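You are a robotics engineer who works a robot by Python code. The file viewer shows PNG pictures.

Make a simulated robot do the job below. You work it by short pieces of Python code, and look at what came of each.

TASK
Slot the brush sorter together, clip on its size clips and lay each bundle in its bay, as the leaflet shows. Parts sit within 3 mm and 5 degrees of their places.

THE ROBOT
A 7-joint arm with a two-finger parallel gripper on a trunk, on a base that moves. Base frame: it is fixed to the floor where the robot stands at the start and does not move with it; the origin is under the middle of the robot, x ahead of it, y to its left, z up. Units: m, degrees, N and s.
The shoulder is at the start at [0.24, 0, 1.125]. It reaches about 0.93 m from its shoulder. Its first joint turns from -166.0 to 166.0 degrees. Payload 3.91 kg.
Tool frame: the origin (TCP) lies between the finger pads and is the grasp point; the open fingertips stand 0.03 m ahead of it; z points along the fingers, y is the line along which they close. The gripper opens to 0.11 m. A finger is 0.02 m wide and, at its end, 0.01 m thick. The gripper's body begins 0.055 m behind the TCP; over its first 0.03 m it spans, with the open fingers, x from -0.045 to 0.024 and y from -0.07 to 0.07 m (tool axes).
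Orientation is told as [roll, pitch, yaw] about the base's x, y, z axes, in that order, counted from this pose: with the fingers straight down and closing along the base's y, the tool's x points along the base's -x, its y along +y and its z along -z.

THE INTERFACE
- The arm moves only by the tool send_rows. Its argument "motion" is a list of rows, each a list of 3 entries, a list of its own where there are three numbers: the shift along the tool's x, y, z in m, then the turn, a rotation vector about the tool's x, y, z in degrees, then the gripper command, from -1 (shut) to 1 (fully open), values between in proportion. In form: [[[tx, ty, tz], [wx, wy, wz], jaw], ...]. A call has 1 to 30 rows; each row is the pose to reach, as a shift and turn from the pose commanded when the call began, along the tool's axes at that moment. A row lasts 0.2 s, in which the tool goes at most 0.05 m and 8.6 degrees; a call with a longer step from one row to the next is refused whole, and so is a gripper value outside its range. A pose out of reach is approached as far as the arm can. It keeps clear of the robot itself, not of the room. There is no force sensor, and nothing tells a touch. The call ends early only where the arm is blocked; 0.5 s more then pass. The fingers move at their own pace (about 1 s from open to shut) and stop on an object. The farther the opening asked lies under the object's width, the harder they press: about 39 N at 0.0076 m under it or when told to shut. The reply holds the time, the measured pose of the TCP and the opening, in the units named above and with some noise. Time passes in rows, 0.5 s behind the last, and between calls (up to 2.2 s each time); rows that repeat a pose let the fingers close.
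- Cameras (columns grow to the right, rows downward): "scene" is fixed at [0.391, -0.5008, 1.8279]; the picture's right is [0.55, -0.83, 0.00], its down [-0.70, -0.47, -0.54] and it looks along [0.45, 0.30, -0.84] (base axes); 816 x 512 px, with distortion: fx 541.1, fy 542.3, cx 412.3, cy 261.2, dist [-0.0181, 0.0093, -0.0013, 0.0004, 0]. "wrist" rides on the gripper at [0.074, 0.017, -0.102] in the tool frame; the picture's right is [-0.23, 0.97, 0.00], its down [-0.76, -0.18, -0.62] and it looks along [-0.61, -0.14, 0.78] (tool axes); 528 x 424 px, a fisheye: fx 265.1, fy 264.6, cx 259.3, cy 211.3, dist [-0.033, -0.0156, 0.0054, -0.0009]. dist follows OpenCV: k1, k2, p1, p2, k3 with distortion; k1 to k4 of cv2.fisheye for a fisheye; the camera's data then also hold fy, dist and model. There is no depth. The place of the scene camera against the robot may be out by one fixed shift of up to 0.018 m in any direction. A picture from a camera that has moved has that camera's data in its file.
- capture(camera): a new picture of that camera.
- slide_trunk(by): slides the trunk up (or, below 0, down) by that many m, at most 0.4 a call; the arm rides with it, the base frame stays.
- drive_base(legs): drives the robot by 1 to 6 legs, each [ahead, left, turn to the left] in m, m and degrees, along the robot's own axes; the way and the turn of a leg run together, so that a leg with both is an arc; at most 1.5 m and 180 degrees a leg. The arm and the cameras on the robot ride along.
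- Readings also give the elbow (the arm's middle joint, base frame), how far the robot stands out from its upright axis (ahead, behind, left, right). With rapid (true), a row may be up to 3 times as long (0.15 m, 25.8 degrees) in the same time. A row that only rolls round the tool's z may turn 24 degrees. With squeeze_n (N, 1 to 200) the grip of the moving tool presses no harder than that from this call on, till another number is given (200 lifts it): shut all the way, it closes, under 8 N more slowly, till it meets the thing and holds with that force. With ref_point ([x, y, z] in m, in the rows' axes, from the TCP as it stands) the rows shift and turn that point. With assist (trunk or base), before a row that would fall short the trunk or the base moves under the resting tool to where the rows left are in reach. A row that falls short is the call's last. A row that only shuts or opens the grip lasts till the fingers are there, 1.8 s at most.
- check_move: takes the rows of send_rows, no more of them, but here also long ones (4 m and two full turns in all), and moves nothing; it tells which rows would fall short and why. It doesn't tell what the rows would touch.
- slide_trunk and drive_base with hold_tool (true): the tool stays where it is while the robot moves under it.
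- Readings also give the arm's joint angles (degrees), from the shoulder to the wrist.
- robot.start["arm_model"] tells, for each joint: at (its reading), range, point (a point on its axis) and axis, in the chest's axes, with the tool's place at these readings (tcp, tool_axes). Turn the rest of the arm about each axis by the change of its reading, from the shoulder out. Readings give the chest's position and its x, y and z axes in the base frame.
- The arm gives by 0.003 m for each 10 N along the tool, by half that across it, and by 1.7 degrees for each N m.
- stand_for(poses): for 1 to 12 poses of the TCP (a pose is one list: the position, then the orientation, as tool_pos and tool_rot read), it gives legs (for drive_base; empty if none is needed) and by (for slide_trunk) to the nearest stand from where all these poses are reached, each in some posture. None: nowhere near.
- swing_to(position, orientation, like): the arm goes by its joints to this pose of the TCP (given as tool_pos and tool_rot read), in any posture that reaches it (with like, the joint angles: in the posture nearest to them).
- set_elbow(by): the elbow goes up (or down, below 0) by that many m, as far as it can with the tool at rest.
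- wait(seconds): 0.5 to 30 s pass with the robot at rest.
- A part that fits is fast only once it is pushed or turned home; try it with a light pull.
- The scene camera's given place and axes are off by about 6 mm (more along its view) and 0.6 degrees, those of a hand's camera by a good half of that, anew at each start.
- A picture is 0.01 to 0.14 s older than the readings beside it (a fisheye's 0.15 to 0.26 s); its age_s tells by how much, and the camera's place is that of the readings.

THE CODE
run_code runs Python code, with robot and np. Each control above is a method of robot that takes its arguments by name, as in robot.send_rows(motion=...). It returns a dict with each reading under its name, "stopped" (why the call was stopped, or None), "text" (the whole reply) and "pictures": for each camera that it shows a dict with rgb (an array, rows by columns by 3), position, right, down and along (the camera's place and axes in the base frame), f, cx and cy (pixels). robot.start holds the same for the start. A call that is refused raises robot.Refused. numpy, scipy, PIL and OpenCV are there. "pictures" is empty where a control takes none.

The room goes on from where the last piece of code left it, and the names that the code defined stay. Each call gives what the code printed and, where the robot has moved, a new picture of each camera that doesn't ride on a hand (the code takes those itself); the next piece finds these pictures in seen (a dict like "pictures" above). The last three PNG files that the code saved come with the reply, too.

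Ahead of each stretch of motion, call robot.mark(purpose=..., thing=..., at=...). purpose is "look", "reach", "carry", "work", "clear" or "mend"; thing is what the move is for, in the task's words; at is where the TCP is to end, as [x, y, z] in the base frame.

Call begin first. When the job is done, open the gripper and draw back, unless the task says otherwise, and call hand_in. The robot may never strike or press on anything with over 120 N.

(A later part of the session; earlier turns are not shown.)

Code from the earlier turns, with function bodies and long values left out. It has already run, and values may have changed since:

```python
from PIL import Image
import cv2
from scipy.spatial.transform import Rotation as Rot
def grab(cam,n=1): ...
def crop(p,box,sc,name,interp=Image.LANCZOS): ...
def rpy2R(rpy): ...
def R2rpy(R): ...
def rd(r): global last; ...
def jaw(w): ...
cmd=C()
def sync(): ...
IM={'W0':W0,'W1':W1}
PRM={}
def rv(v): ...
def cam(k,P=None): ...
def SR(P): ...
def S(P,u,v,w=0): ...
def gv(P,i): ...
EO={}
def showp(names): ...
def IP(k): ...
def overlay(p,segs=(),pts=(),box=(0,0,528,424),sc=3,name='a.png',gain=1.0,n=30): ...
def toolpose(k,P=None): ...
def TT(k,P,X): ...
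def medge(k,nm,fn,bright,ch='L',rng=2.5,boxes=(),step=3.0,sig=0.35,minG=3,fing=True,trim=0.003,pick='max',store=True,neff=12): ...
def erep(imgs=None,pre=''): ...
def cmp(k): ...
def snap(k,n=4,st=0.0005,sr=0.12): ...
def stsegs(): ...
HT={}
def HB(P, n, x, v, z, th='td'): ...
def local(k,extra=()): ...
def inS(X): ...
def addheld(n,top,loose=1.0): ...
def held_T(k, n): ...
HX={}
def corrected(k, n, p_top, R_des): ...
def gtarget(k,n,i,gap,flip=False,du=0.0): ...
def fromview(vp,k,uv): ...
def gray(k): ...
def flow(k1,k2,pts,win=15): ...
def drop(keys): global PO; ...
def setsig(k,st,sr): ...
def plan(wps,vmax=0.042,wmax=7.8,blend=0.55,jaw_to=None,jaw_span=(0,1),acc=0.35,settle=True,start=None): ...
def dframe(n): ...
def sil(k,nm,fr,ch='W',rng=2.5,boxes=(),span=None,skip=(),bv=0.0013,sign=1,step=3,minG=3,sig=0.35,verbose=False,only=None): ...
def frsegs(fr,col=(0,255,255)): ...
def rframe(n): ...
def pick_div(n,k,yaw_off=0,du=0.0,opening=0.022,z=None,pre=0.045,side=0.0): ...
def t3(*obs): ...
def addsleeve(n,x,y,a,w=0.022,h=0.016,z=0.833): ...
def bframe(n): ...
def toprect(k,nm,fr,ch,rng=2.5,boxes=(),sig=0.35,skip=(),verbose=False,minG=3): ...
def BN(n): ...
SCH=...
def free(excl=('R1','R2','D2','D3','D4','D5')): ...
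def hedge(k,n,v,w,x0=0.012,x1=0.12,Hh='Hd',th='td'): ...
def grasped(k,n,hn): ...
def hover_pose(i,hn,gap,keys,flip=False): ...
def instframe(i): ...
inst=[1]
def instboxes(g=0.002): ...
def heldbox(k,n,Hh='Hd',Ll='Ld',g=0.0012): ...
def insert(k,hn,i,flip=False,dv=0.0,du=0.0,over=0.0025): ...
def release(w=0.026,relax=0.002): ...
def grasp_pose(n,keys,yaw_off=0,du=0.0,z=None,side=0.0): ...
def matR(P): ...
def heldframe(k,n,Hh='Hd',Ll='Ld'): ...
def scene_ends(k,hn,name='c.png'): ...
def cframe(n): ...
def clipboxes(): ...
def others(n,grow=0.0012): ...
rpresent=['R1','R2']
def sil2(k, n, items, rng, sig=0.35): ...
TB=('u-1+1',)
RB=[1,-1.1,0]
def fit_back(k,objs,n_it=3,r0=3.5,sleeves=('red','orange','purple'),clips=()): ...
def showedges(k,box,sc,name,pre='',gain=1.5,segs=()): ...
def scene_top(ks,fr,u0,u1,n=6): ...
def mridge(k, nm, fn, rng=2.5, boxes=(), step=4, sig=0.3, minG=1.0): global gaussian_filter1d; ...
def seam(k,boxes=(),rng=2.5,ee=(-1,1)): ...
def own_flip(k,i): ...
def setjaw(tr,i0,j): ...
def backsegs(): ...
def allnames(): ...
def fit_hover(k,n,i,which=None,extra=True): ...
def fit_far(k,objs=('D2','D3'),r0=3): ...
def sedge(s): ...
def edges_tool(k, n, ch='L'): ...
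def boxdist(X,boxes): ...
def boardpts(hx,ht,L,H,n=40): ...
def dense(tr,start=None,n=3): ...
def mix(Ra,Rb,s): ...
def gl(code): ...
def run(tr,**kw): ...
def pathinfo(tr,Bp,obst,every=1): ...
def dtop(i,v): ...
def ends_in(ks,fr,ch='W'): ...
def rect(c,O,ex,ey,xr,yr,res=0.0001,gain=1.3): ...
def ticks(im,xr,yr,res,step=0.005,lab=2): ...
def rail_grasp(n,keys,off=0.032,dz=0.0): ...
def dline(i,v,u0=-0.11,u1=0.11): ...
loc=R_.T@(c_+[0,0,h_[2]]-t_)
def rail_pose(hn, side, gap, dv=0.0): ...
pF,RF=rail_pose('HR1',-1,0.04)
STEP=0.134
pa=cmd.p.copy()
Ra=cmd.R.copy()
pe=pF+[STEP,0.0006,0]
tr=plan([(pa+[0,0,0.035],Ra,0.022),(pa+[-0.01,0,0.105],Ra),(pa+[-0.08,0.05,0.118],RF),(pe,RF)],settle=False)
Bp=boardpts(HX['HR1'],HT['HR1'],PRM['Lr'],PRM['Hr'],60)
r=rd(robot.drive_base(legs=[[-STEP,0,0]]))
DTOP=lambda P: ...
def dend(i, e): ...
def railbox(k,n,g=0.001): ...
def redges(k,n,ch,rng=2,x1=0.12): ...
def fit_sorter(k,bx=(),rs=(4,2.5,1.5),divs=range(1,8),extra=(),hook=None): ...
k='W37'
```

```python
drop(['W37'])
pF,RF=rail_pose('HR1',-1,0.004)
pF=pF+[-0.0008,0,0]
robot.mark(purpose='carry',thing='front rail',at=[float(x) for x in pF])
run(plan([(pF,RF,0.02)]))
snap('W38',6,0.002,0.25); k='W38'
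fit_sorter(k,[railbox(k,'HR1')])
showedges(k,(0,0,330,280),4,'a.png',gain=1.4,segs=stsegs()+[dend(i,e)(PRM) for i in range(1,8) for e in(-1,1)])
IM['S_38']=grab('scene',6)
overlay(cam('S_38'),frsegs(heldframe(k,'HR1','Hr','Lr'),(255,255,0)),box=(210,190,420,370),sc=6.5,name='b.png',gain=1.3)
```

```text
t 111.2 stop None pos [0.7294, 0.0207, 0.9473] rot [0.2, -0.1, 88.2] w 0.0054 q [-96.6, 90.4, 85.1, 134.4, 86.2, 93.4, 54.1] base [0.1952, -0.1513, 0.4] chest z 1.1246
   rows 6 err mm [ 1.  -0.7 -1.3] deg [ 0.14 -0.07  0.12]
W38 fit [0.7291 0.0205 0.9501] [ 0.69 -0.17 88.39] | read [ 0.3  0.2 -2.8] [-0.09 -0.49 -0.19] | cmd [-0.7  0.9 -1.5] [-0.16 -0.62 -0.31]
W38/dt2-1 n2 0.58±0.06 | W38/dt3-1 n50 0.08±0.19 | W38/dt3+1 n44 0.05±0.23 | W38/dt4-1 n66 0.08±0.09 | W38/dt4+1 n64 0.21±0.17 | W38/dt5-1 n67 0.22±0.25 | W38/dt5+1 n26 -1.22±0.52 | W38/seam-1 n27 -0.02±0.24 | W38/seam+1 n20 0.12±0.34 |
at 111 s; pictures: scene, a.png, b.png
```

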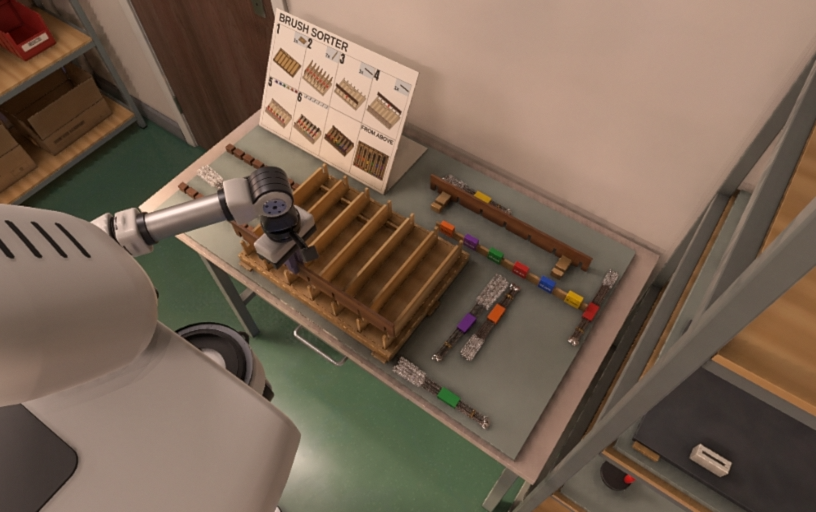

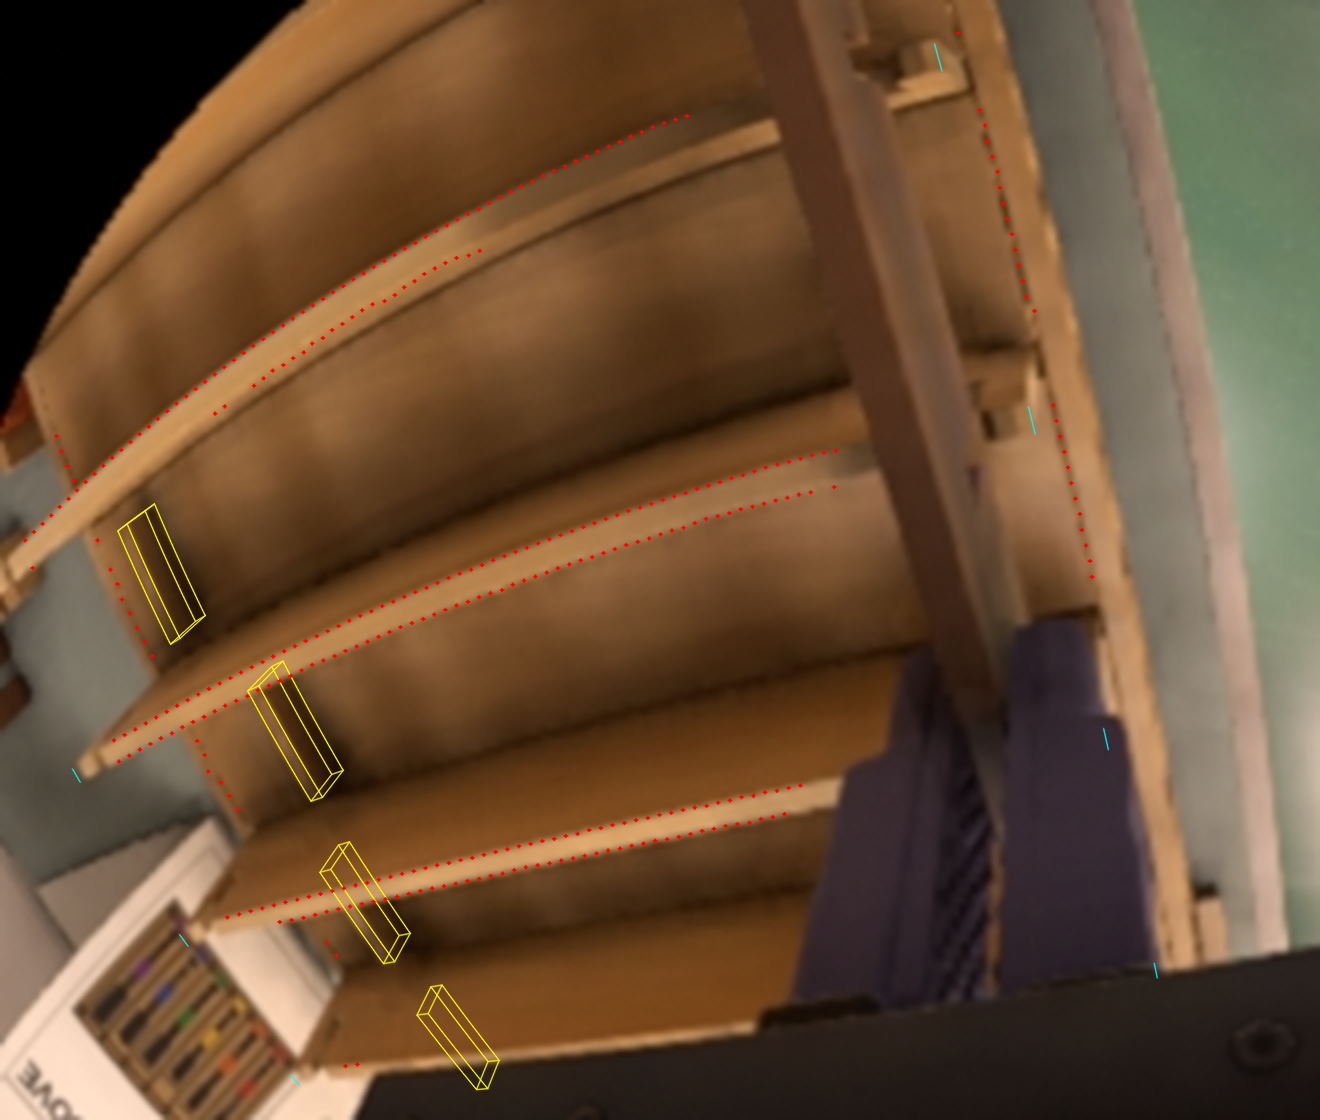

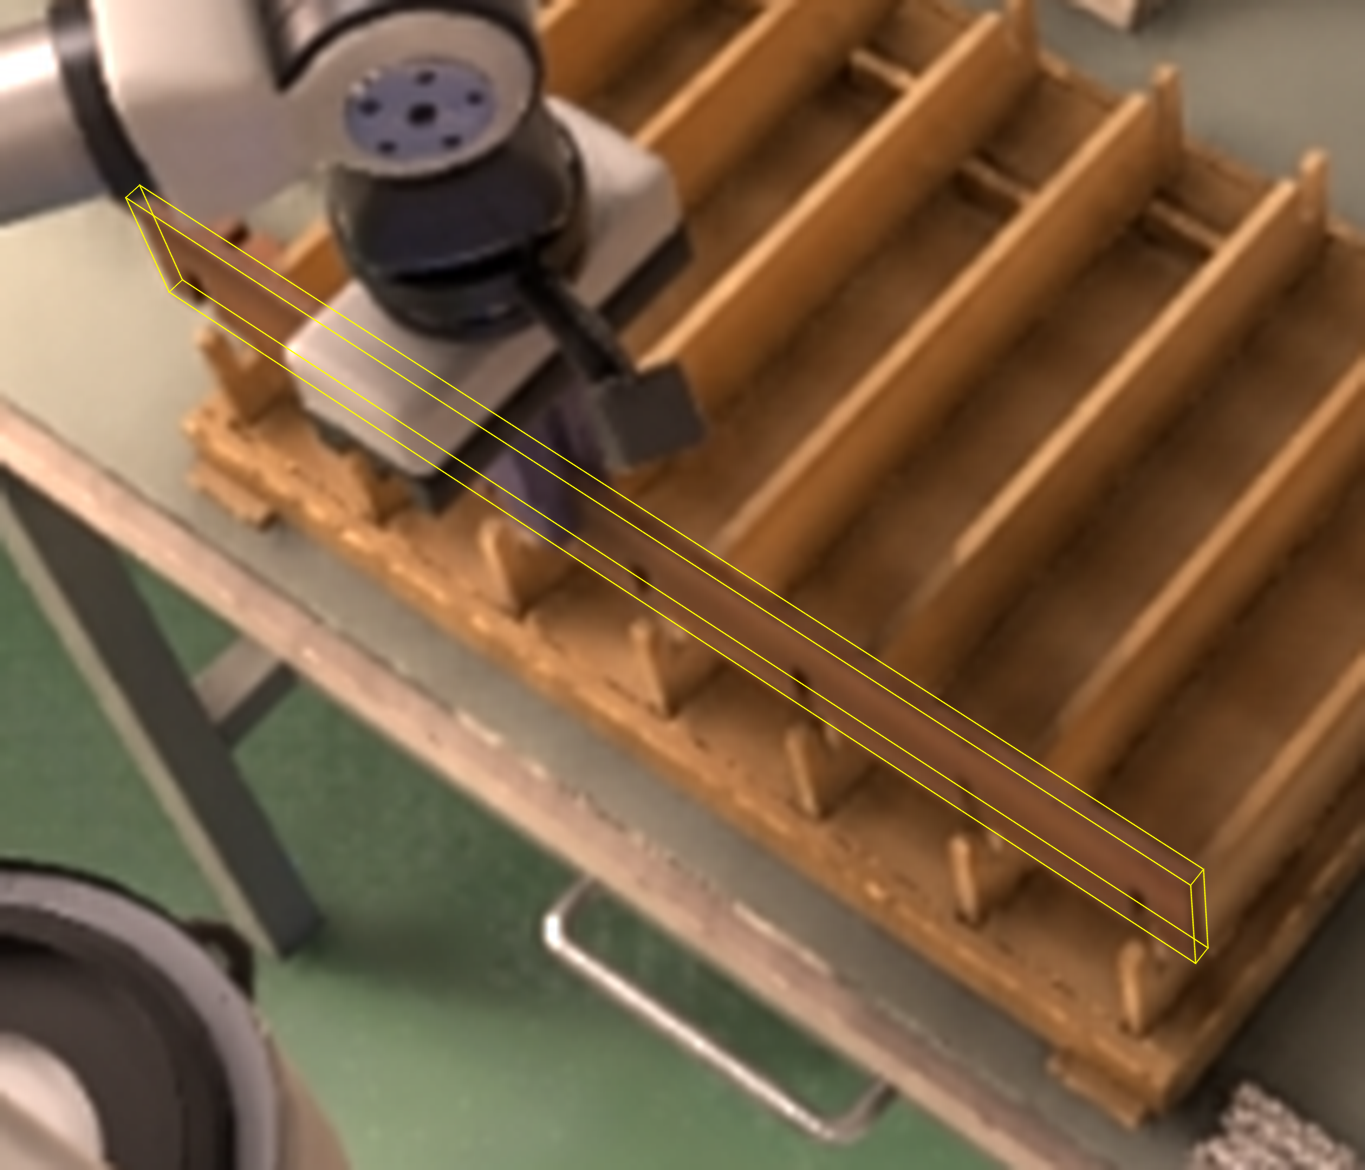

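```python
k='W38'; hn='HR1'
EO.pop((k,'dt5+1'),None); EO.pop((k,'dt2-1'),None)
for it in range(2):
    print(redges(k,hn,[1,0,0],2),redges(k,hn,'L',2))
    t_,R_=toolpose(k)
    a1=medge(k,'Htb',hedge(k,hn,-1,1,Hh='Hr',th='tr'),R_@[0,-1,0],'L',2)
    a2=medge(k,'Hbf',hedge(k,hn,1,0,Hh='Hr',th='tr'),R_@[0,1,0],'L',2)
    print(a1,a2)
    local(k,[hn+'_hy',hn+'_h_a',hn+'_h_l'])
cmp(k); showp(IP(k)+[hn+'_hy',hn+'_h_a',hn+'_h_l']); erep([k])
def rreport(k,hn,side):
    for x in(-1,0,1):
        X=inS(TT(k,PRM,HB(PRM,hn,HX[hn]+x*3*PRM['P'],0,HT[hn]+PRM['Hr'],'tr'))); T=inS(TT(k,PRM,HB(PRM,hn,HX[hn]+x*3*PRM['P'],0,HT[hn],'tr')))
        print('slot',x,'bottom du,dv,gap',((X-[side*PRM['nu'],np.round(X[1]/PRM['P'])*PRM['P'],DTOP(PRM)])*1000).round(2),'top du',round((T[0]-side*PRM['nu'])*1000,2))
rreport(k,hn,-1)
ims=[]
for kk in('W38','W37'):
  row=[]
  for i in(4,5):
    xr=(-0.150,-0.105); yr=(-0.02,0.02)
    im=rect(cam(kk),S(PRM,0,gv(PRM,i),DTOP(PRM)),SR(PRM)[:,0],SR(PRM)[:,1],xr,yr,0.00008,gain=1.5); row.append(ticks(im,xr,yr,0.00008))
  ims.append(np.hstack(row))
Image.fromarray(np.vstack(ims)).save('a.png')
```

```text
((9, -0.53, 0.34), (24, -0.47, 0.33)) ((6, -0.54, 0.29), (24, -0.46, 0.34))
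(37, -0.05, 0.2) (15, -1.04, 0.86)
((9, -0.52, 0.35), (24, -0.85, 0.32)) ((6, -0.51, 0.3), (24, -0.83, 0.33))
(37, -0.11, 0.21) (24, -1.3, 0.97)
W38 fit [0.7289 0.0208 0.9494] [ 0.57 -0.15 88.38] | read [ 0.5 -0.1 -2.1] [-0.06 -0.36 -0.18] | cmd [-0.5  0.7 -0.8] [-0.14 -0.5  -0.31]
W38_tx=0.46(0.36)  W38_ty=-0.99(0.41)  W38_tz=1.42(0.44)  W38_rx=0.12(0.12)  W38_ry=0.33(0.09)  W38_rz=0.12(0.06)  HR1_hy=-0.18(0.08)  HR1_h_a=-0.01(0.06)  HR1_h_l=-0.49(0.10)  
W38/dt3-1 n50 0.11±0.13 | W38/dt3+1 n44 0.12±0.17 | W38/dt4-1 n66 -0.08±0.10 | W38/dt4+1 n64 0.07±0.17 | W38/dt5-1 n67 -0.17±0.17 | W38/seam-1 n27 0.00±0.24 | W38/seam+1 n20 0.07±0.34 | W38/Htb n37 0.19±0.20 | W38/Hbf n24 -0.84±0.94 | 
slot -1 bottom du,dv,gap [-1.11 -0.56  5.14] top du -1.1
slot 0 bottom du,dv,gap [-0.05 -0.55  4.73] top du -0.04
slot 1 bottom du,dv,gap [ 1.01 -0.55  4.32] top du 1.02
at 111 s; pictures: a.png
```

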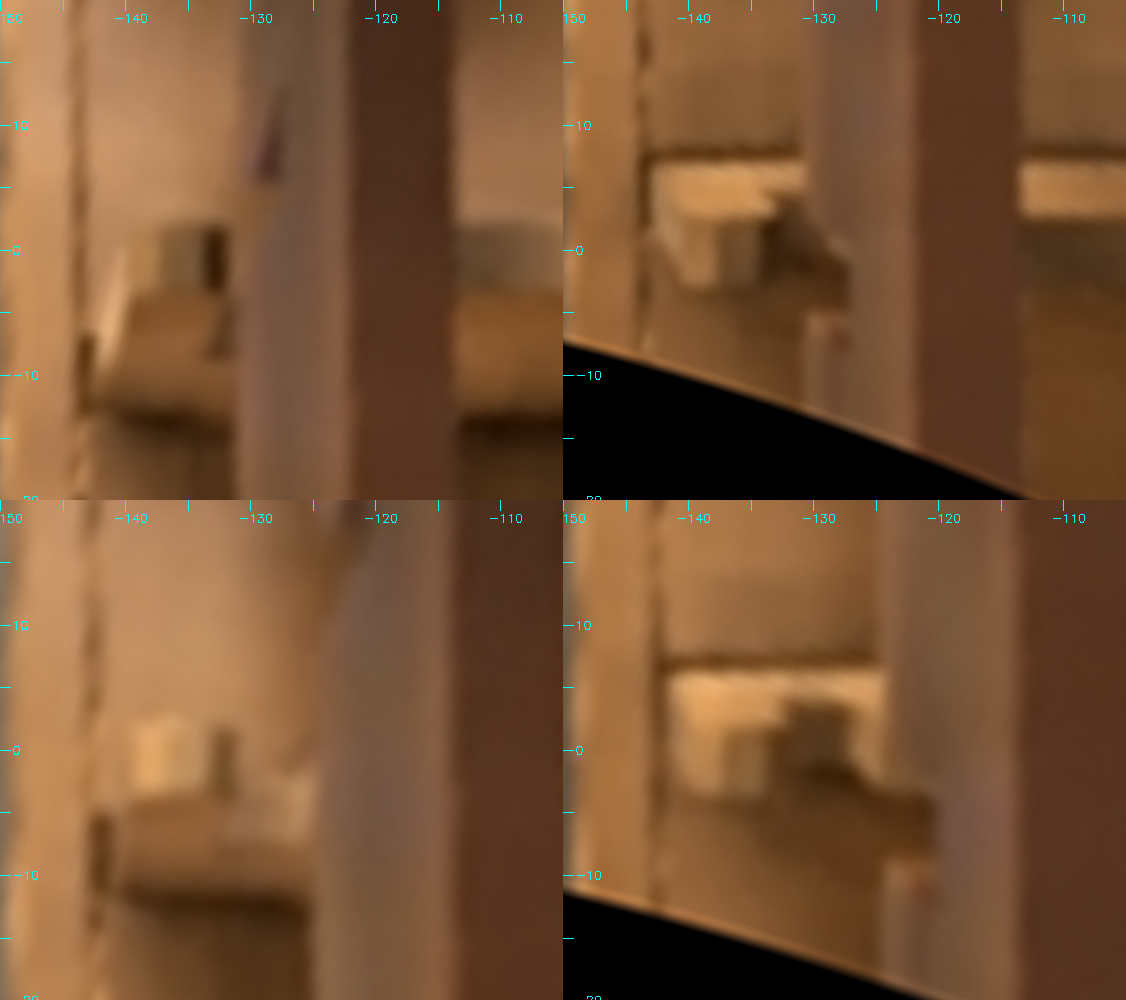

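```python
def rail_target(k,hn,side,du=0.0,dv=0.0,roll=None):
    # command for the rail's bottom level with the dividers' tops
    return corrected(k,hn,S(PRM,side*PRM['nu']+du,dv,DTOP(PRM)+PRM['Hr']),SR(PRM)@rpy2R([0,0,90]))
PRM['HR1_h_l']=np.radians(-0.3); PRM['HR1_hy']=-0.0001
pT,RT=rail_target('W38','HR1',-1,du=-0.0003)
print(((pT-cmd.p)*1000).round(2),Rot.from_matrix(RT@cmd.R.T).as_rotvec(degrees=True).round(2))
zc=last['tool_pos'][2]-cmd.p[2]
robot.mark(purpose='work',thing='front rail',at=[float(x) for x in pT-[0,0,0.05]])
run([(pT-[0,0,d],RT,-1) for d in(-0.001,0.007,0.015,0.021,0.026,0.030,0.032)])
snap('W39',4,0.002,0.25); IM['S_39']=grab('scene',4)
crop(IM['S_39'],(210,200,420,370),6,'b.png'); crop(IM['W39'],(130,0,330,200),5,'a.png')
```

```text
[-0.04  0.66 -4.8 ] [-0.13 -0.2  -0.32]
t 112.8 stop None pos [0.7291, 0.0218, 0.9127] rot [-0.2, 1.0, 87.9] w 0.0054 q [-97.3, 87.7, 90.4, 134.4, 91.3, 90.6, 55.4] base [0.1952, -0.1513, 0.4] chest z 1.1246
   rows 7 err mm [ 0.8 -0.3  0.9] deg [-0.06  0.91  0.14]
at 113 s; pictures: scene, b.png, a.png
```

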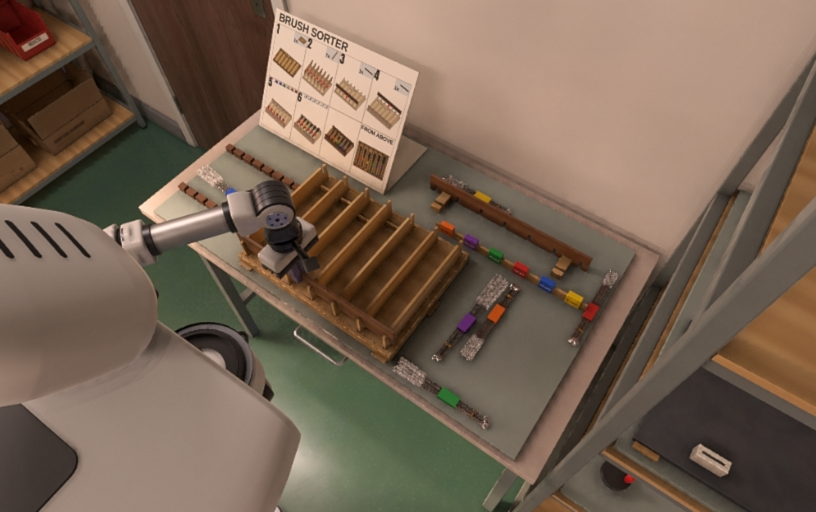

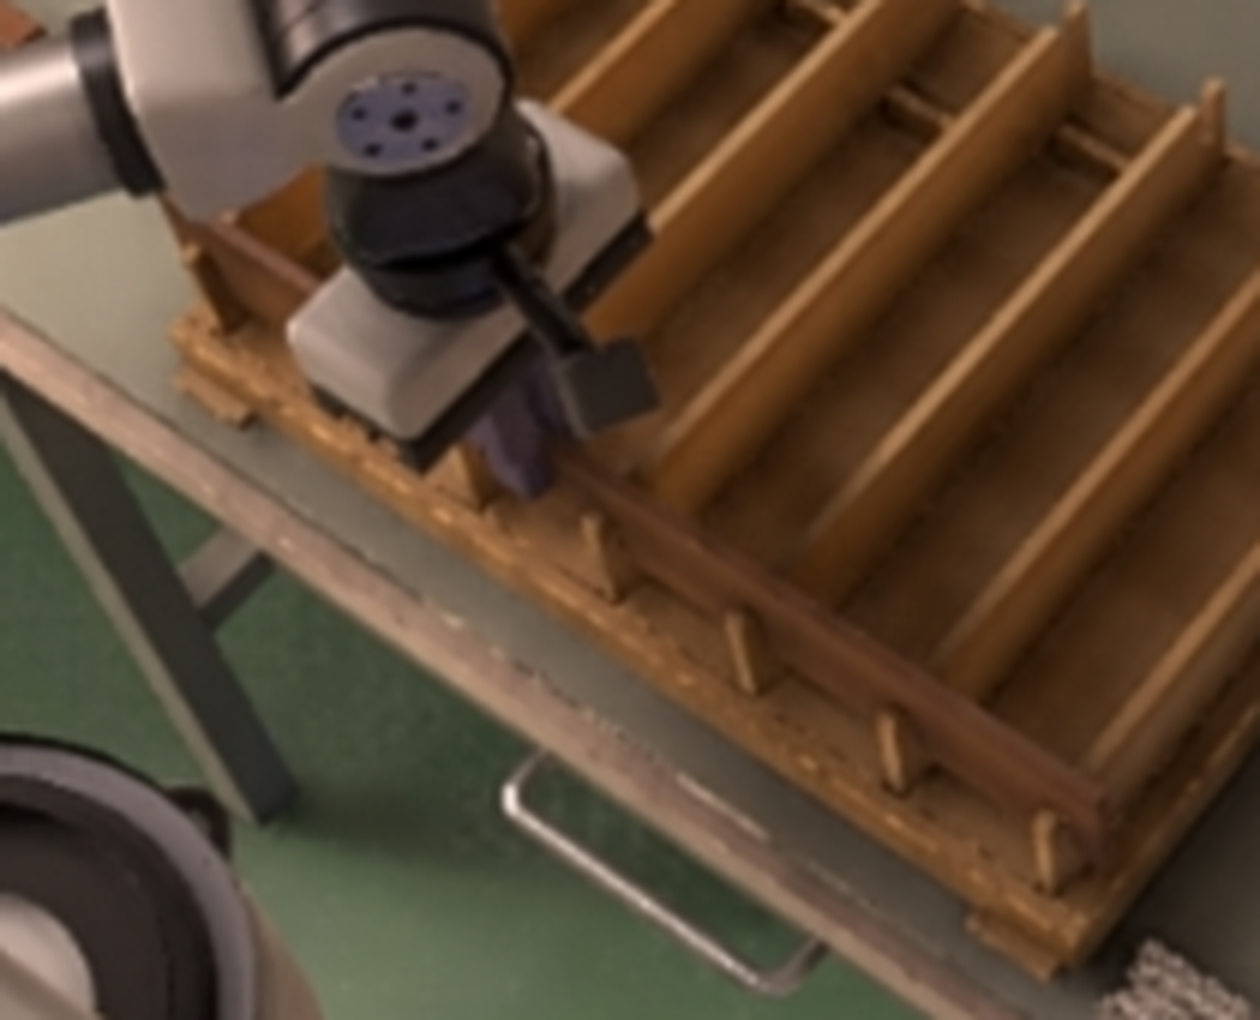

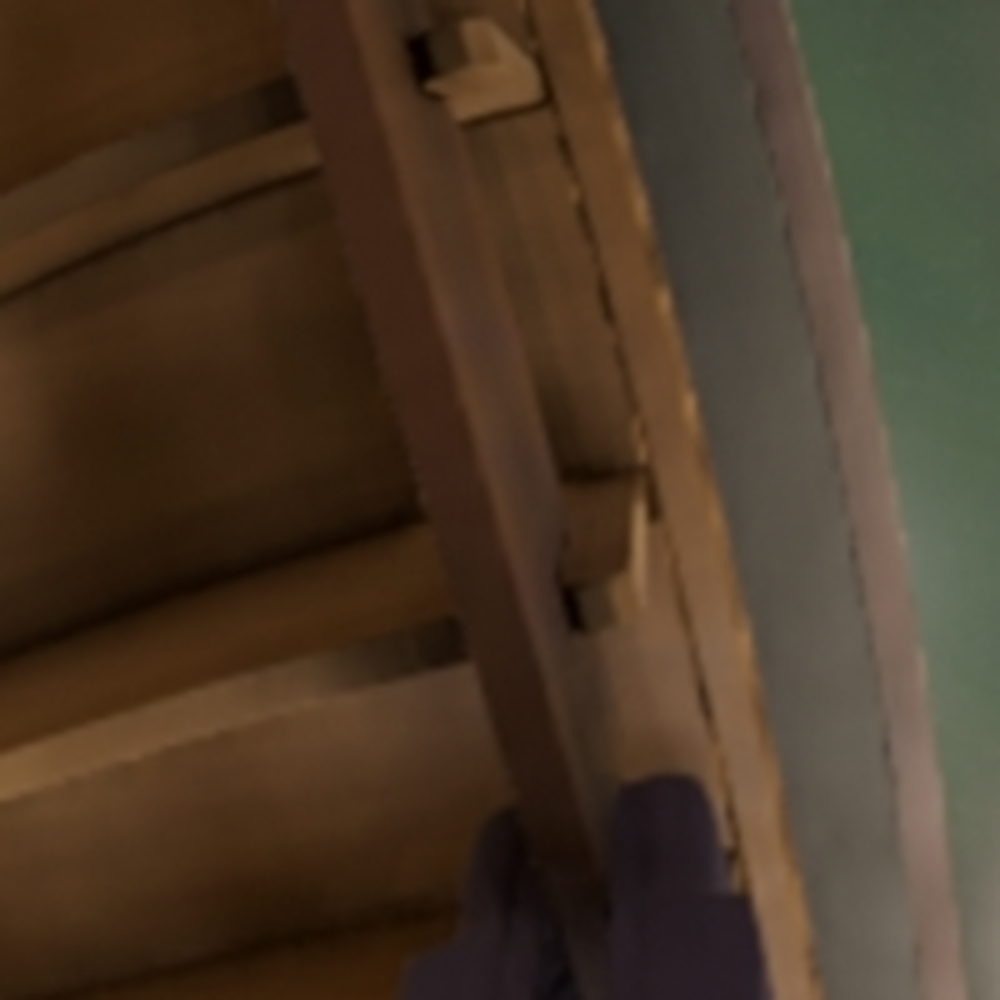

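```python
def fit_rail(k,hn,divs=(3,4,5),rs=(4,2.5,1.5)):
    def hook(k,r_): EO.pop((k,'dt5+1'),None)
    fit_sorter(k,[railbox(k,hn)],rs=rs,divs=divs,hook=hook)
k='W39'; setsig(k,0.0015,0.2); fit_rail(k,'HR1'); rreport(k,'HR1',-1)
t_,R_=toolpose(k)
print([medge(kk,'x',hedge(kk,'HR1',-1,1,x0=a_,x1=b_,Hh='Hr',th='tr'),toolpose(kk)[1]@[0,-1,0],'L',2,store=False) for kk in('W38','W39') for a_,b_ in((0.012,0.05),(0.06,0.11))])
c=cam('S_39'); ims=[]
for ks in('S_38','S_39'):
    xr=(-0.22,0.22); yr=(-0.06,0.06)
    im=rect(cam(ks),S(PRM,-0.1285-0.003,0,DTOP(PRM)),SR(PRM)[:,1],SR(PRM)[:,2],xr,yr,0.0003,gain=1.8)
    for i in range(-3,4):
        cx=int(round((i*PRM['P']-xr[0])/0.0003)); cv2.line(im,(cx,20),(cx,90),(0,255,255),1)
    ims.append(ticks(im,xr,yr,0.0003,0.01,2))
Image.fromarray(np.vstack(ims)).save('a.png')
```

```text
W39 fit [0.7288 0.0214 0.9158] [ 0.28  0.57 88.  ] | read [ 0.3  0.4 -3.1] [-0.45 -0.46 -0.09] | cmd [-0.5  0.7 -4. ] [ 0.46 -0.43 -0.24]
W39/dt3-1 n51 0.18±0.15 | W39/dt3+1 n43 0.18±0.27 | W39/dt4-1 n68 -0.15±0.11 | W39/dt4+1 n64 0.09±0.10 | W39/dt5-1 n62 -0.18±0.21 | W39/seam-1 n27 0.00±0.30 | W39/seam+1 n16 0.11±0.20 | 
slot -1 bottom du,dv,gap [  0.    -0.57 -30.49] top du -0.08
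slot 0 bottom du,dv,gap [ -0.23  -0.56 -28.49] top du -0.31
slot 1 bottom du,dv,gap [ -0.47  -0.55 -26.5 ] top du -0.55
[(14, 0.07, 0.13), (18, -0.19, 0.2), (11, 0.14, 0.25), (2, 0.05, 0.02)]
at 113 s; pictures: a.png
```

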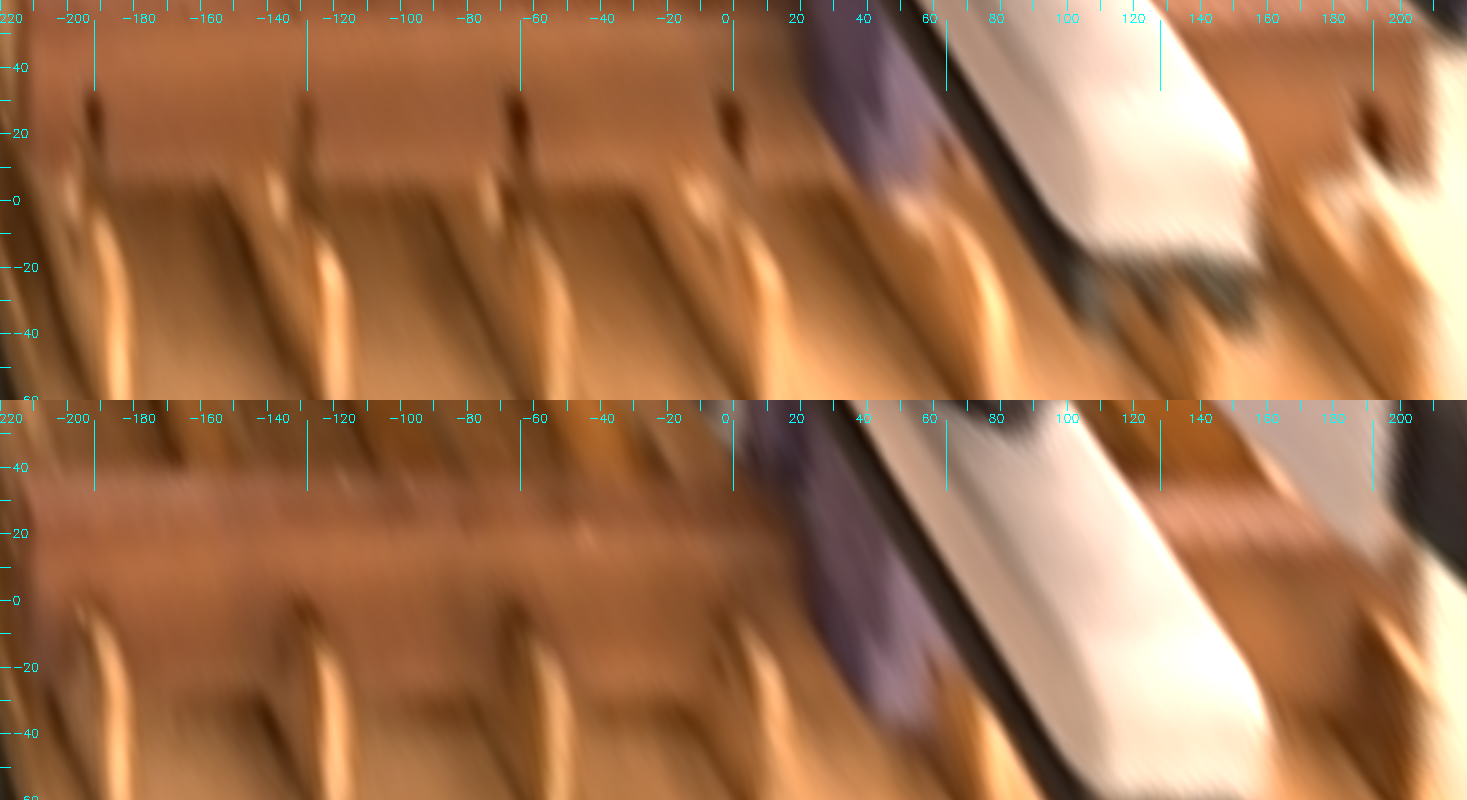

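```python
ax_=SR(PRM)[:,0]
RT2=rv(np.radians(0.5)*ax_)@RT
print(R2rpy(RT),R2rpy(RT2))
run([(pT-[0,0,0.036],mix(RT,RT2,0.6),-1),(pT-[0,0,0.039],RT2,-1)])
snap('W40',4,0.0015,0.2); k='W40'; fit_rail(k,'HR1'); rreport(k,'HR1',-1)
```

```text
[-0.1378  0.0929 87.7593] [-0.135  -0.4071 87.7588]
t 113.5 stop None pos [0.7286, 0.0218, 0.9036] rot [-0.2, -0.6, 87.8] w 0.0054 q [-96.8, 87.8, 92.0, 134.9, 93.5, 90.3, 54.5] base [0.193, -0.1476, 0.4] chest z 1.1246
   rows 2 err mm [ 0.3 -0.3 -1.2] deg [-0.06 -0.19  0.04]
W40 fit [0.729  0.021  0.9071] [ 0.4  -0.42 87.9 ] | read [-0.4  0.8 -3.5] [ 0.16 -0.6  -0.1 ] | cmd [-0.6  1.1 -2.3] [-0.04 -0.53 -0.14]
W40/dt3-1 n51 0.08±0.14 | W40/dt3+1 n42 0.10±0.22 | W40/dt4-1 n69 -0.07±0.10 | W40/dt4+1 n64 0.20±0.11 | W40/dt5-1 n65 -0.27±0.22 | W40/seam-1 n25 -0.01±0.34 | W40/seam+1 n16 0.12±0.21 | 
slot -1 bottom du,dv,gap [  0.32  -0.12 -36.39] top du 0.35
slot 0 bottom du,dv,gap [ -0.25  -0.12 -37.71] top du -0.22
slot 1 bottom du,dv,gap [ -0.81  -0.11 -39.03] top du -0.79
at 114 s; pictures: scene
```

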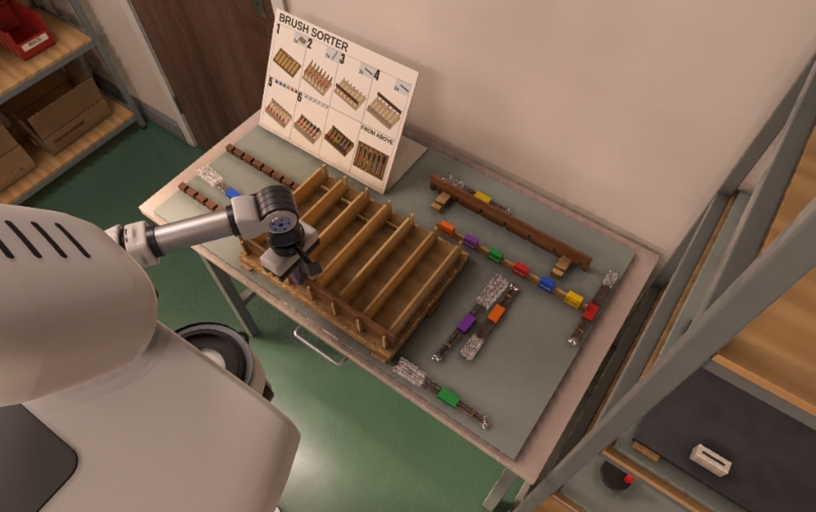

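```python
RT3=rv([0,0,np.radians(0.12)])@rv(np.radians(0.1)*ax_)@RT
run([(pT-[0,0,d],RT3,-1) for d in(0.045,0.050,0.054,0.057)])
snap('W41',4,0.0015,0.2); k='W41'; fit_rail(k,'HR1'); rreport(k,'HR1',-1)
crop(IM['W41'],(130,0,330,200),5,'a.png'); IM['S_41']=grab('scene',4); crop(IM['S_41'],(210,200,420,370),6,'b.png')
```

```text
t 114.5 stop None pos [0.728, 0.0215, 0.8923] rot [-0.3, 0.1, 87.9] w 0.0054 q [-97.0, 86.9, 93.9, 134.3, 94.9, 89.3, 55.1] base [0.1931, -0.1476, 0.4] chest z 1.1272
   rows 4 err mm [-0.3 -0.6  5.5] deg [-0.16  0.11  0.02]
W41 fit [0.7286 0.0214 0.8937] [ 0.36 -0.23 88.14] | read [-0.6  0.1 -1.4] [-0.35 -0.64 -0.24] | cmd [-0.2  0.7 -6.9] [-0.24 -0.48 -0.26]
W41/dt3-1 n51 0.12±0.17 | W41/dt3+1 n12 0.30±0.36 | W41/dt4-1 n64 -0.24±0.20 | W41/dt4+1 n58 0.14±0.10 | W41/dt5-1 n64 -0.17±0.28 | W41/seam-1 n24 -0.03±0.31 | W41/seam+1 n11 0.13±0.24 | 
slot -1 bottom du,dv,gap [ -0.71   0.06 -50.34] top du -0.72
slot 0 bottom du,dv,gap [ -0.48   0.06 -51.  ] top du -0.49
slot 1 bottom du,dv,gap [ -0.26   0.06 -51.67] top du -0.27
at 115 s; pictures: scene, a.png, b.png
```

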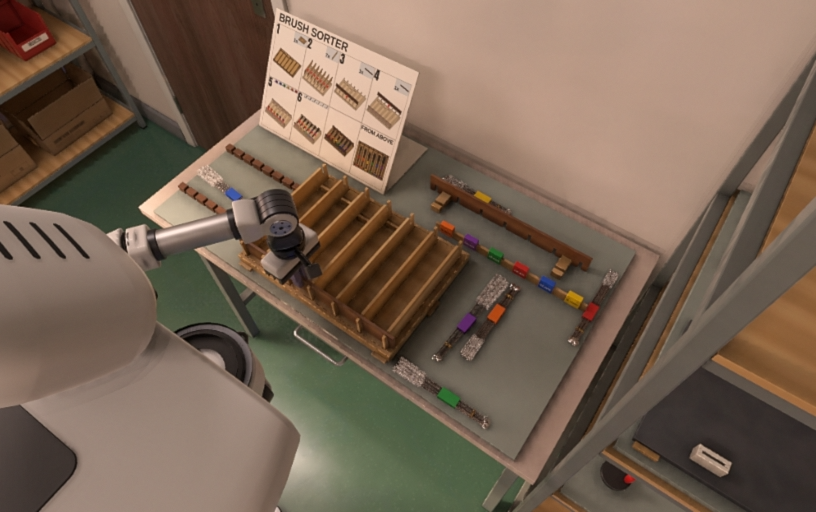

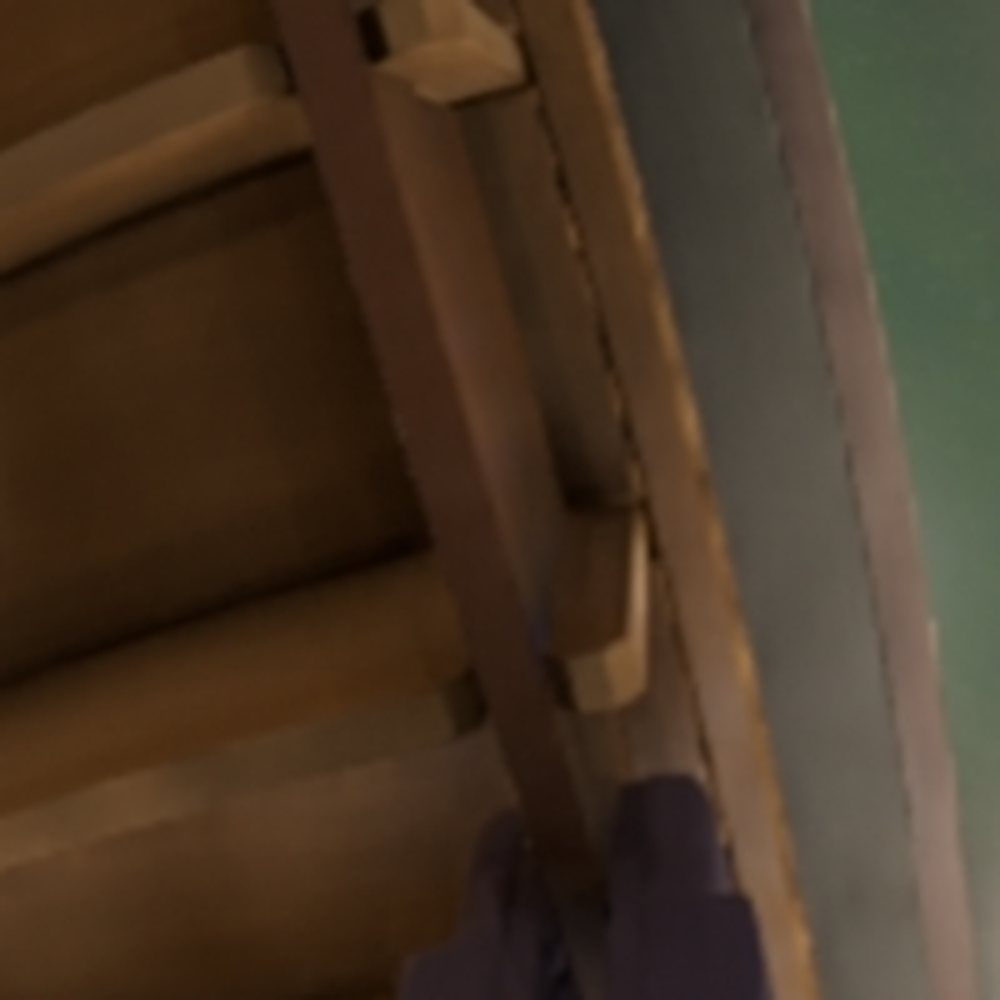

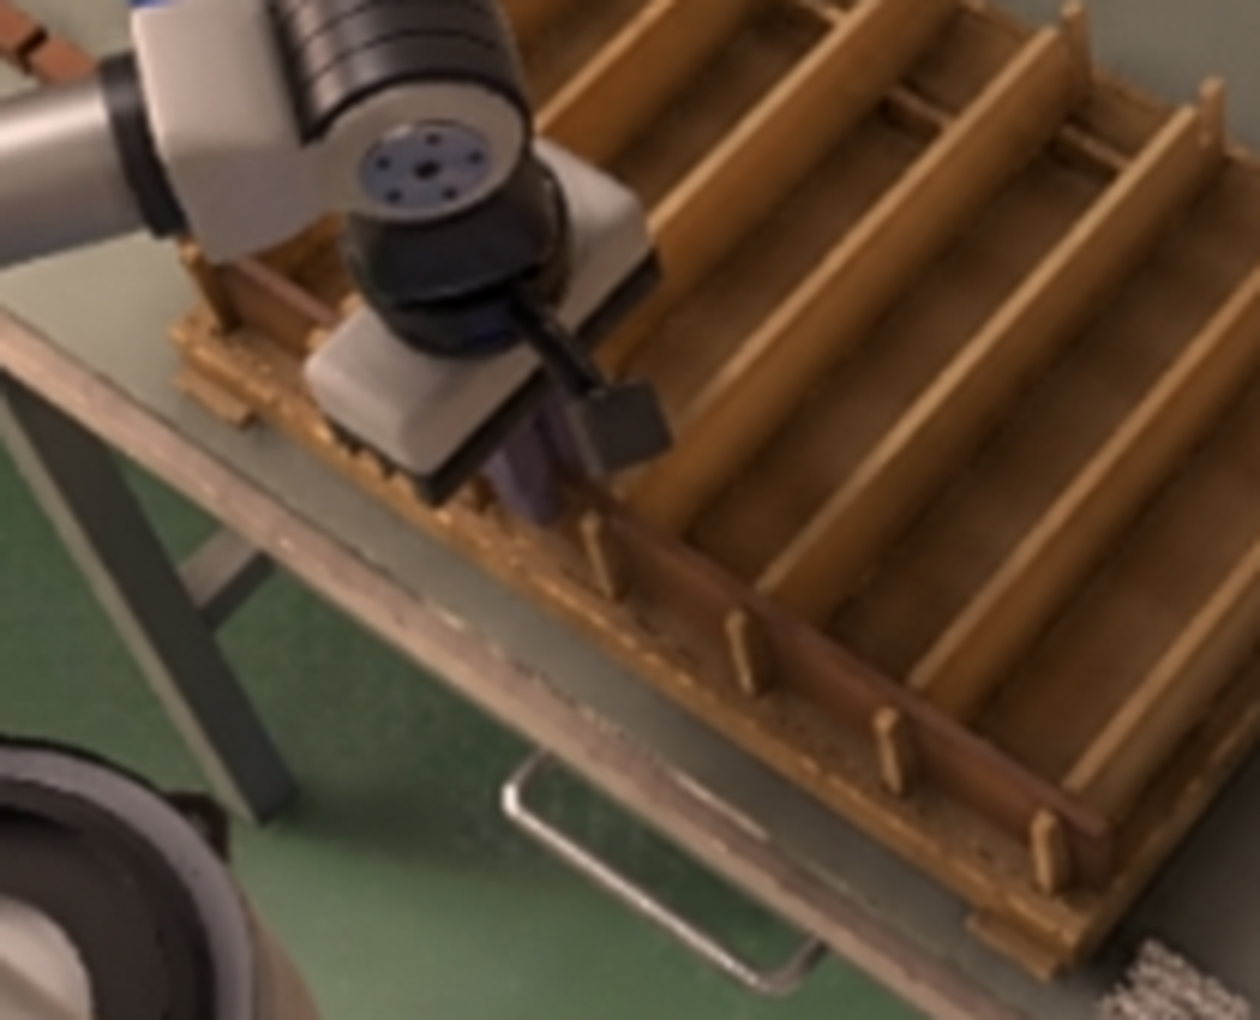

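```python
def rel2(thing,w,relax,up=0.05):
    robot.mark(purpose='clear',thing=thing,at=[float(a) for a in cmd.p+[0,0,up]])
    p=cmd.p+[0,0,relax]; return [(p,cmd.R,cmd.j),(p,cmd.R,jaw(w))]
c_,Rr,h_=rframe('R2')(PRM); gp=c_+Rr@[0.032,0,h_[2]]+[-0.0004,-0.0003,0.0008]; gR=rpy2R([0,0,np.degrees(PRM['R2_a'])-0.2])
rel=rel2('front rail',0.022,0.005)
pa=rel[-1][0]; Ra=cmd.R.copy()
tr=plan([(pa+[0,0,0.06],Ra),(pa+[0.04,-0.02,0.068],Ra),(gp+[-0.07,0.03,0.085],gR),(gp+[0,0,0.055],gR),(gp,gR,0.022)],start=rel[-1])
for p,R,j in tr: print(p.round(3),R2rpy(R).round(0))
run(rel)
robot.mark(purpose='reach',thing='back rail',at=[float(x) for x in gp])
run(tr)
snap('W42',4,0.0015,0.25)
overlay(cam('W42'),backsegs(),sc=2.5,name='a.png',gain=1.3)
```

```text
[0.729 0.022 0.905] [-0. -0. 88.]
[0.731 0.021 0.931] [-0. -0. 88.]
[0.749 0.012 0.953] [-0. -0. 88.]
[ 0.781 -0.007  0.959] [-0. -0. 88.]
[ 0.813 -0.029  0.959] [-0. -0. 88.]
[ 0.846 -0.051  0.958] [-0. -0. 88.]
[ 0.879 -0.073  0.957] [-0. -0. 88.]
[ 0.912 -0.095  0.956] [-0. -0. 88.]
[ 0.944 -0.117  0.955] [-0. -0. 88.]
[ 0.977 -0.14   0.955] [-0. -0. 88.]
[ 1.01  -0.162  0.954] [-0. -0. 88.]
[ 1.042 -0.183  0.952] [-0. -0. 88.]
[ 1.076 -0.201  0.943] [-0. -0. 88.]
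[ 1.107 -0.215  0.929] [-0. -0. 88.]
[ 1.123 -0.222  0.911] [ 0.  0. 88.]
[ 1.125 -0.223  0.891] [ 0.  0. 88.]
[ 1.125 -0.223  0.876] [ 0.  0. 88.]
[ 1.125 -0.223  0.869] [ 0.  0. 88.]
[ 1.125 -0.223  0.868] [ 0.  0. 88.]
[ 1.125 -0.223  0.868] [ 0.  0. 88.]
t 115.4 stop None pos [0.728, 0.0231, 0.8907] rot [-0.3, 0.1, 87.9] w 0.0223 q [-97.1, 86.9, 93.9, 134.4, 94.9, 89.2, 55.0] base [0.1931, -0.1476, 0.4] chest z 1.1249
   rows 2 err mm [-0.3  1.  -1.1] deg [-0.16  0.11  0.02]
t 119.5 stop None pos [1.1253, -0.2229, 0.868] rot [-0.2, 0.1, 87.9] w 0.0223 q [-14.3, 85.7, 92.1, 41.3, 91.3, 85.2, 65.3] base [0.1931, -0.1476, 0.4] chest z 1.1304
   rows 20 err mm [ 0.6 -0.3  0.4] deg [-0.2   0.1   0.01]
at 120 s; pictures: scene, a.png
```

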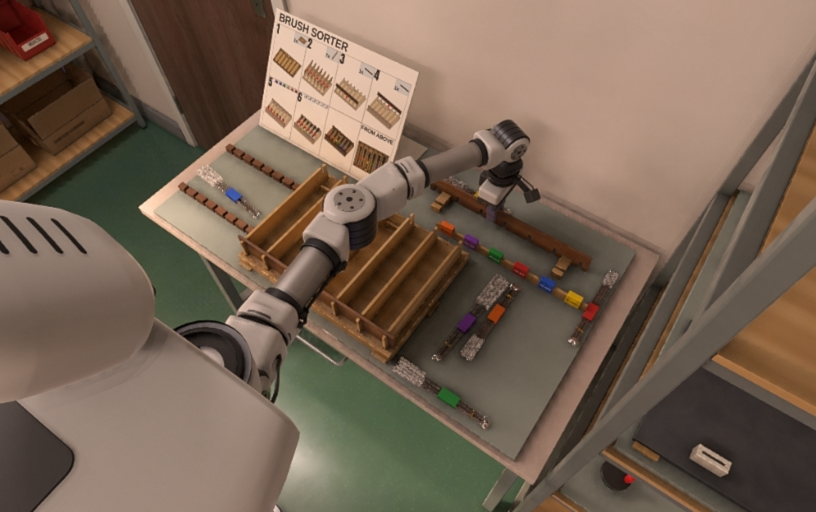

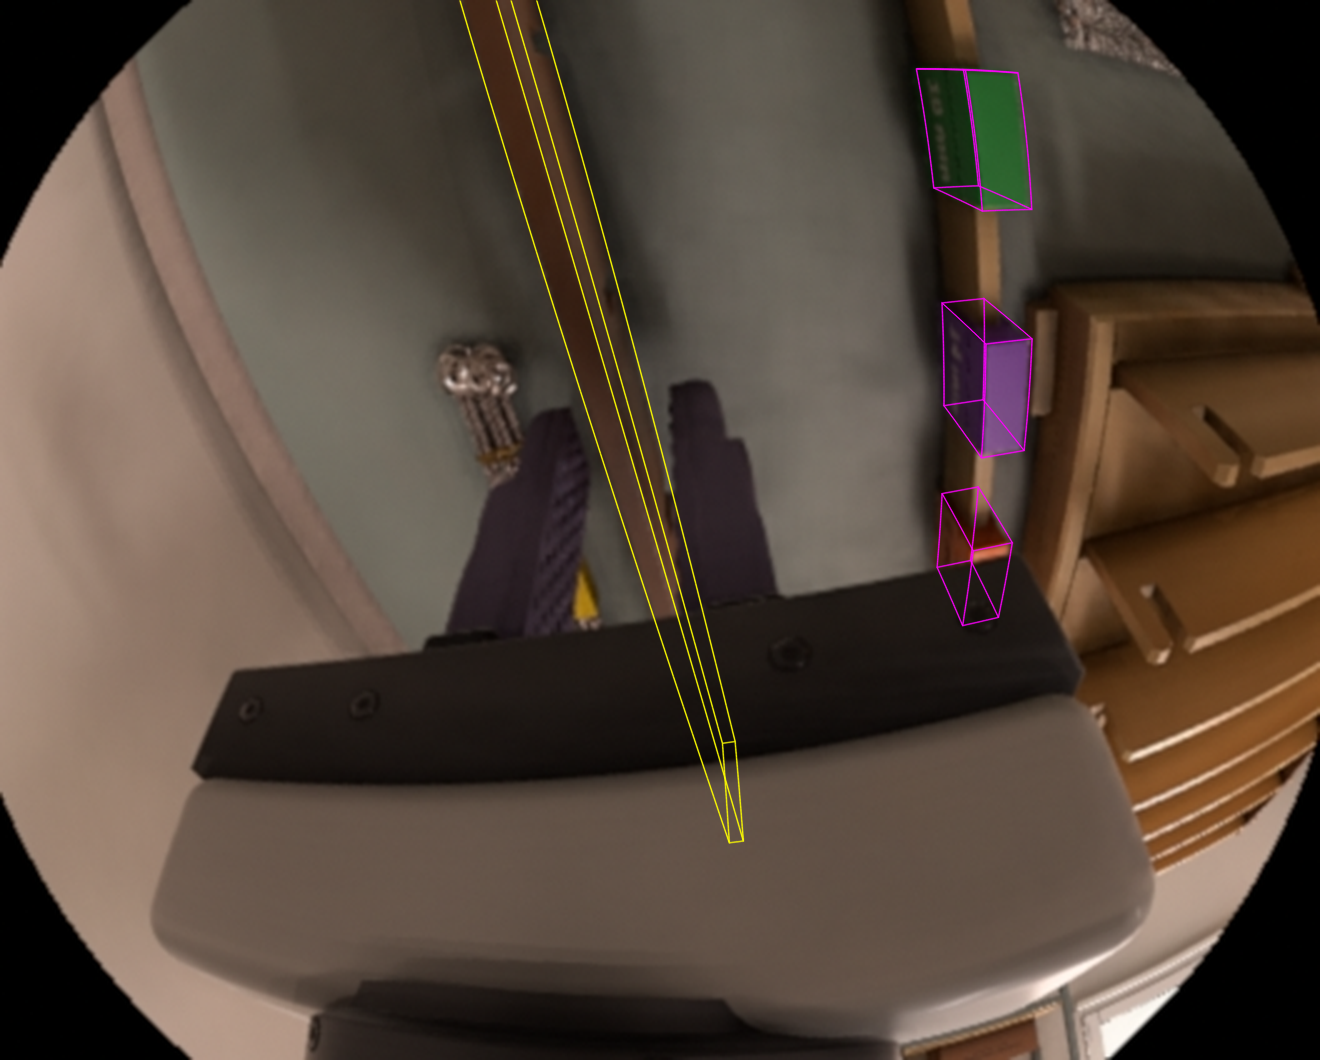

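```python
robot.mark(purpose='reach',thing='back rail',at=[float(x) for x in cmd.p])
run([(cmd.p,cmd.R,-1)])
snap('W43',4,0.0015,0.25)
for k in('W42','W43'):
    for r_ in(4,2,1.5):
        for n in('green','purple'): toprect(k,'C'+n,cframe(n),SCH[n],r_,sig=0.4)
        sil2(k,'R2',[(TB,RB)],r_)
        if r_<4:
            seam(k,instboxes(),r_,ee=(1,))
            for i in(6,7):
                for v in(-1,1): medge(k,'dt%d%+d'%(i,v),dline(i,v),SR(PRM)@[0,-v,0],'L',r_,sig=0.8)
        local(k)
    cmp(k); erep([k])
k='W43'; t_,R_=toolpose(k); c_,Rr,h_=rframe('R2')(PRM)
loc=R_.T@(c_+[0,0,h_[2]]-t_); print(loc, Rot.from_matrix(R_.T@Rr@np.diag([-1,1,-1.])).as_rotvec(degrees=True))
addheld('HR2',loc[2],0.7); HX['HR2']=loc[0]
ims=[]
for kk,hn in(('W36','HR1'),('W38','HR1'),('W43','HR2')):
    t_,R_=toolpose(kk); xr=(-0.02,0.09); yr=(-0.06,0.005)
    im=rect(cam(kk),t_+R_@[HX[hn],0.003,HT[hn]],R_[:,0],-R_[:,2],xr,yr,0.00012,gain=2.2); ims.append(ticks(im,xr,yr,0.00012,0.002,5))
Image.fromarray(np.vstack(ims)).save('a.png')
```

```text
t 120.3 stop None pos [1.1252, -0.2229, 0.868] rot [-0.2, 0.1, 87.9] w 0.0049 q [-14.3, 85.7, 92.1, 41.4, 91.3, 85.2, 65.3] base [0.1931, -0.1476, 0.4] chest z 1.1304
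   rows 1 err mm [ 0.5 -0.3  0.4] deg [-0.2   0.1   0.01]
W42 fit [ 1.1252 -0.223   0.8665] [ 0.3   0.29 87.74] | read [0.1 0.1 1.5] [ 0.17 -0.5   0.16] | cmd [-0.5  0.4  1.1] [ 0.28 -0.31  0.15]
W42/Cgreen:tu-1 n31 -0.26±0.12 | W42/Cgreen:tu+1 n30 0.31±0.10 | W42/Cgreen:tv-1 n8 0.21±0.03 | W42/Cgreen:tv+1 n8 -0.23±0.05 | W42/Cpurple:tu-1 n25 -0.27±0.13 | W42/Cpurple:tu+1 n25 0.41±0.09 | W42/Cpurple:tv-1 n7 0.53±0.07 | W42/Cpurple:tv+1 n7 -0.30±0.06 | W42/R2a:u-1+1 n83 0.03±0.28 | W42/seam+1 n14 -0.17±0.15 | W42/dt6-1 n12 0.31±0.15 | W42/dt6+1 n12 0.29±0.13 | W42/dt7+1 n2 0.08±0.07 | 
W43 fit [ 1.1254 -0.2236  0.8662] [ 0.1   0.37 87.74] | read [-0.2  0.7  1.8] [ 0.26 -0.31  0.16] | cmd [-0.7  1.   1.4] [ 0.37 -0.12  0.16]
W43/Cgreen:tu-1 n31 -0.22±0.16 | W43/Cgreen:tu+1 n30 0.28±0.11 | W43/Cgreen:tv-1 n8 -0.07±0.08 | W43/Cgreen:tv+1 n8 -0.20±0.02 | W43/Cpurple:tu-1 n25 -0.19±0.13 | W43/Cpurple:tu+1 n25 0.52±0.11 | W43/Cpurple:tv-1 n7 0.64±0.06 | W43/Cpurple:tv+1 n7 0.02±0.08 | W43/R2a:u-1+1 n57 -0.03±0.26 | W43/seam+1 n14 -0.10±0.15 | W43/dt6-1 n11 0.24±0.11 | W43/dt6+1 n13 0.21±0.12 | W43/dt7+1 n2 -0.08±0.04 | 
[ 0.0307  0.0001 -0.0004] [ 0.1023 -0.3736 -0.3559]
at 120 s; pictures: scene, a.png
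```

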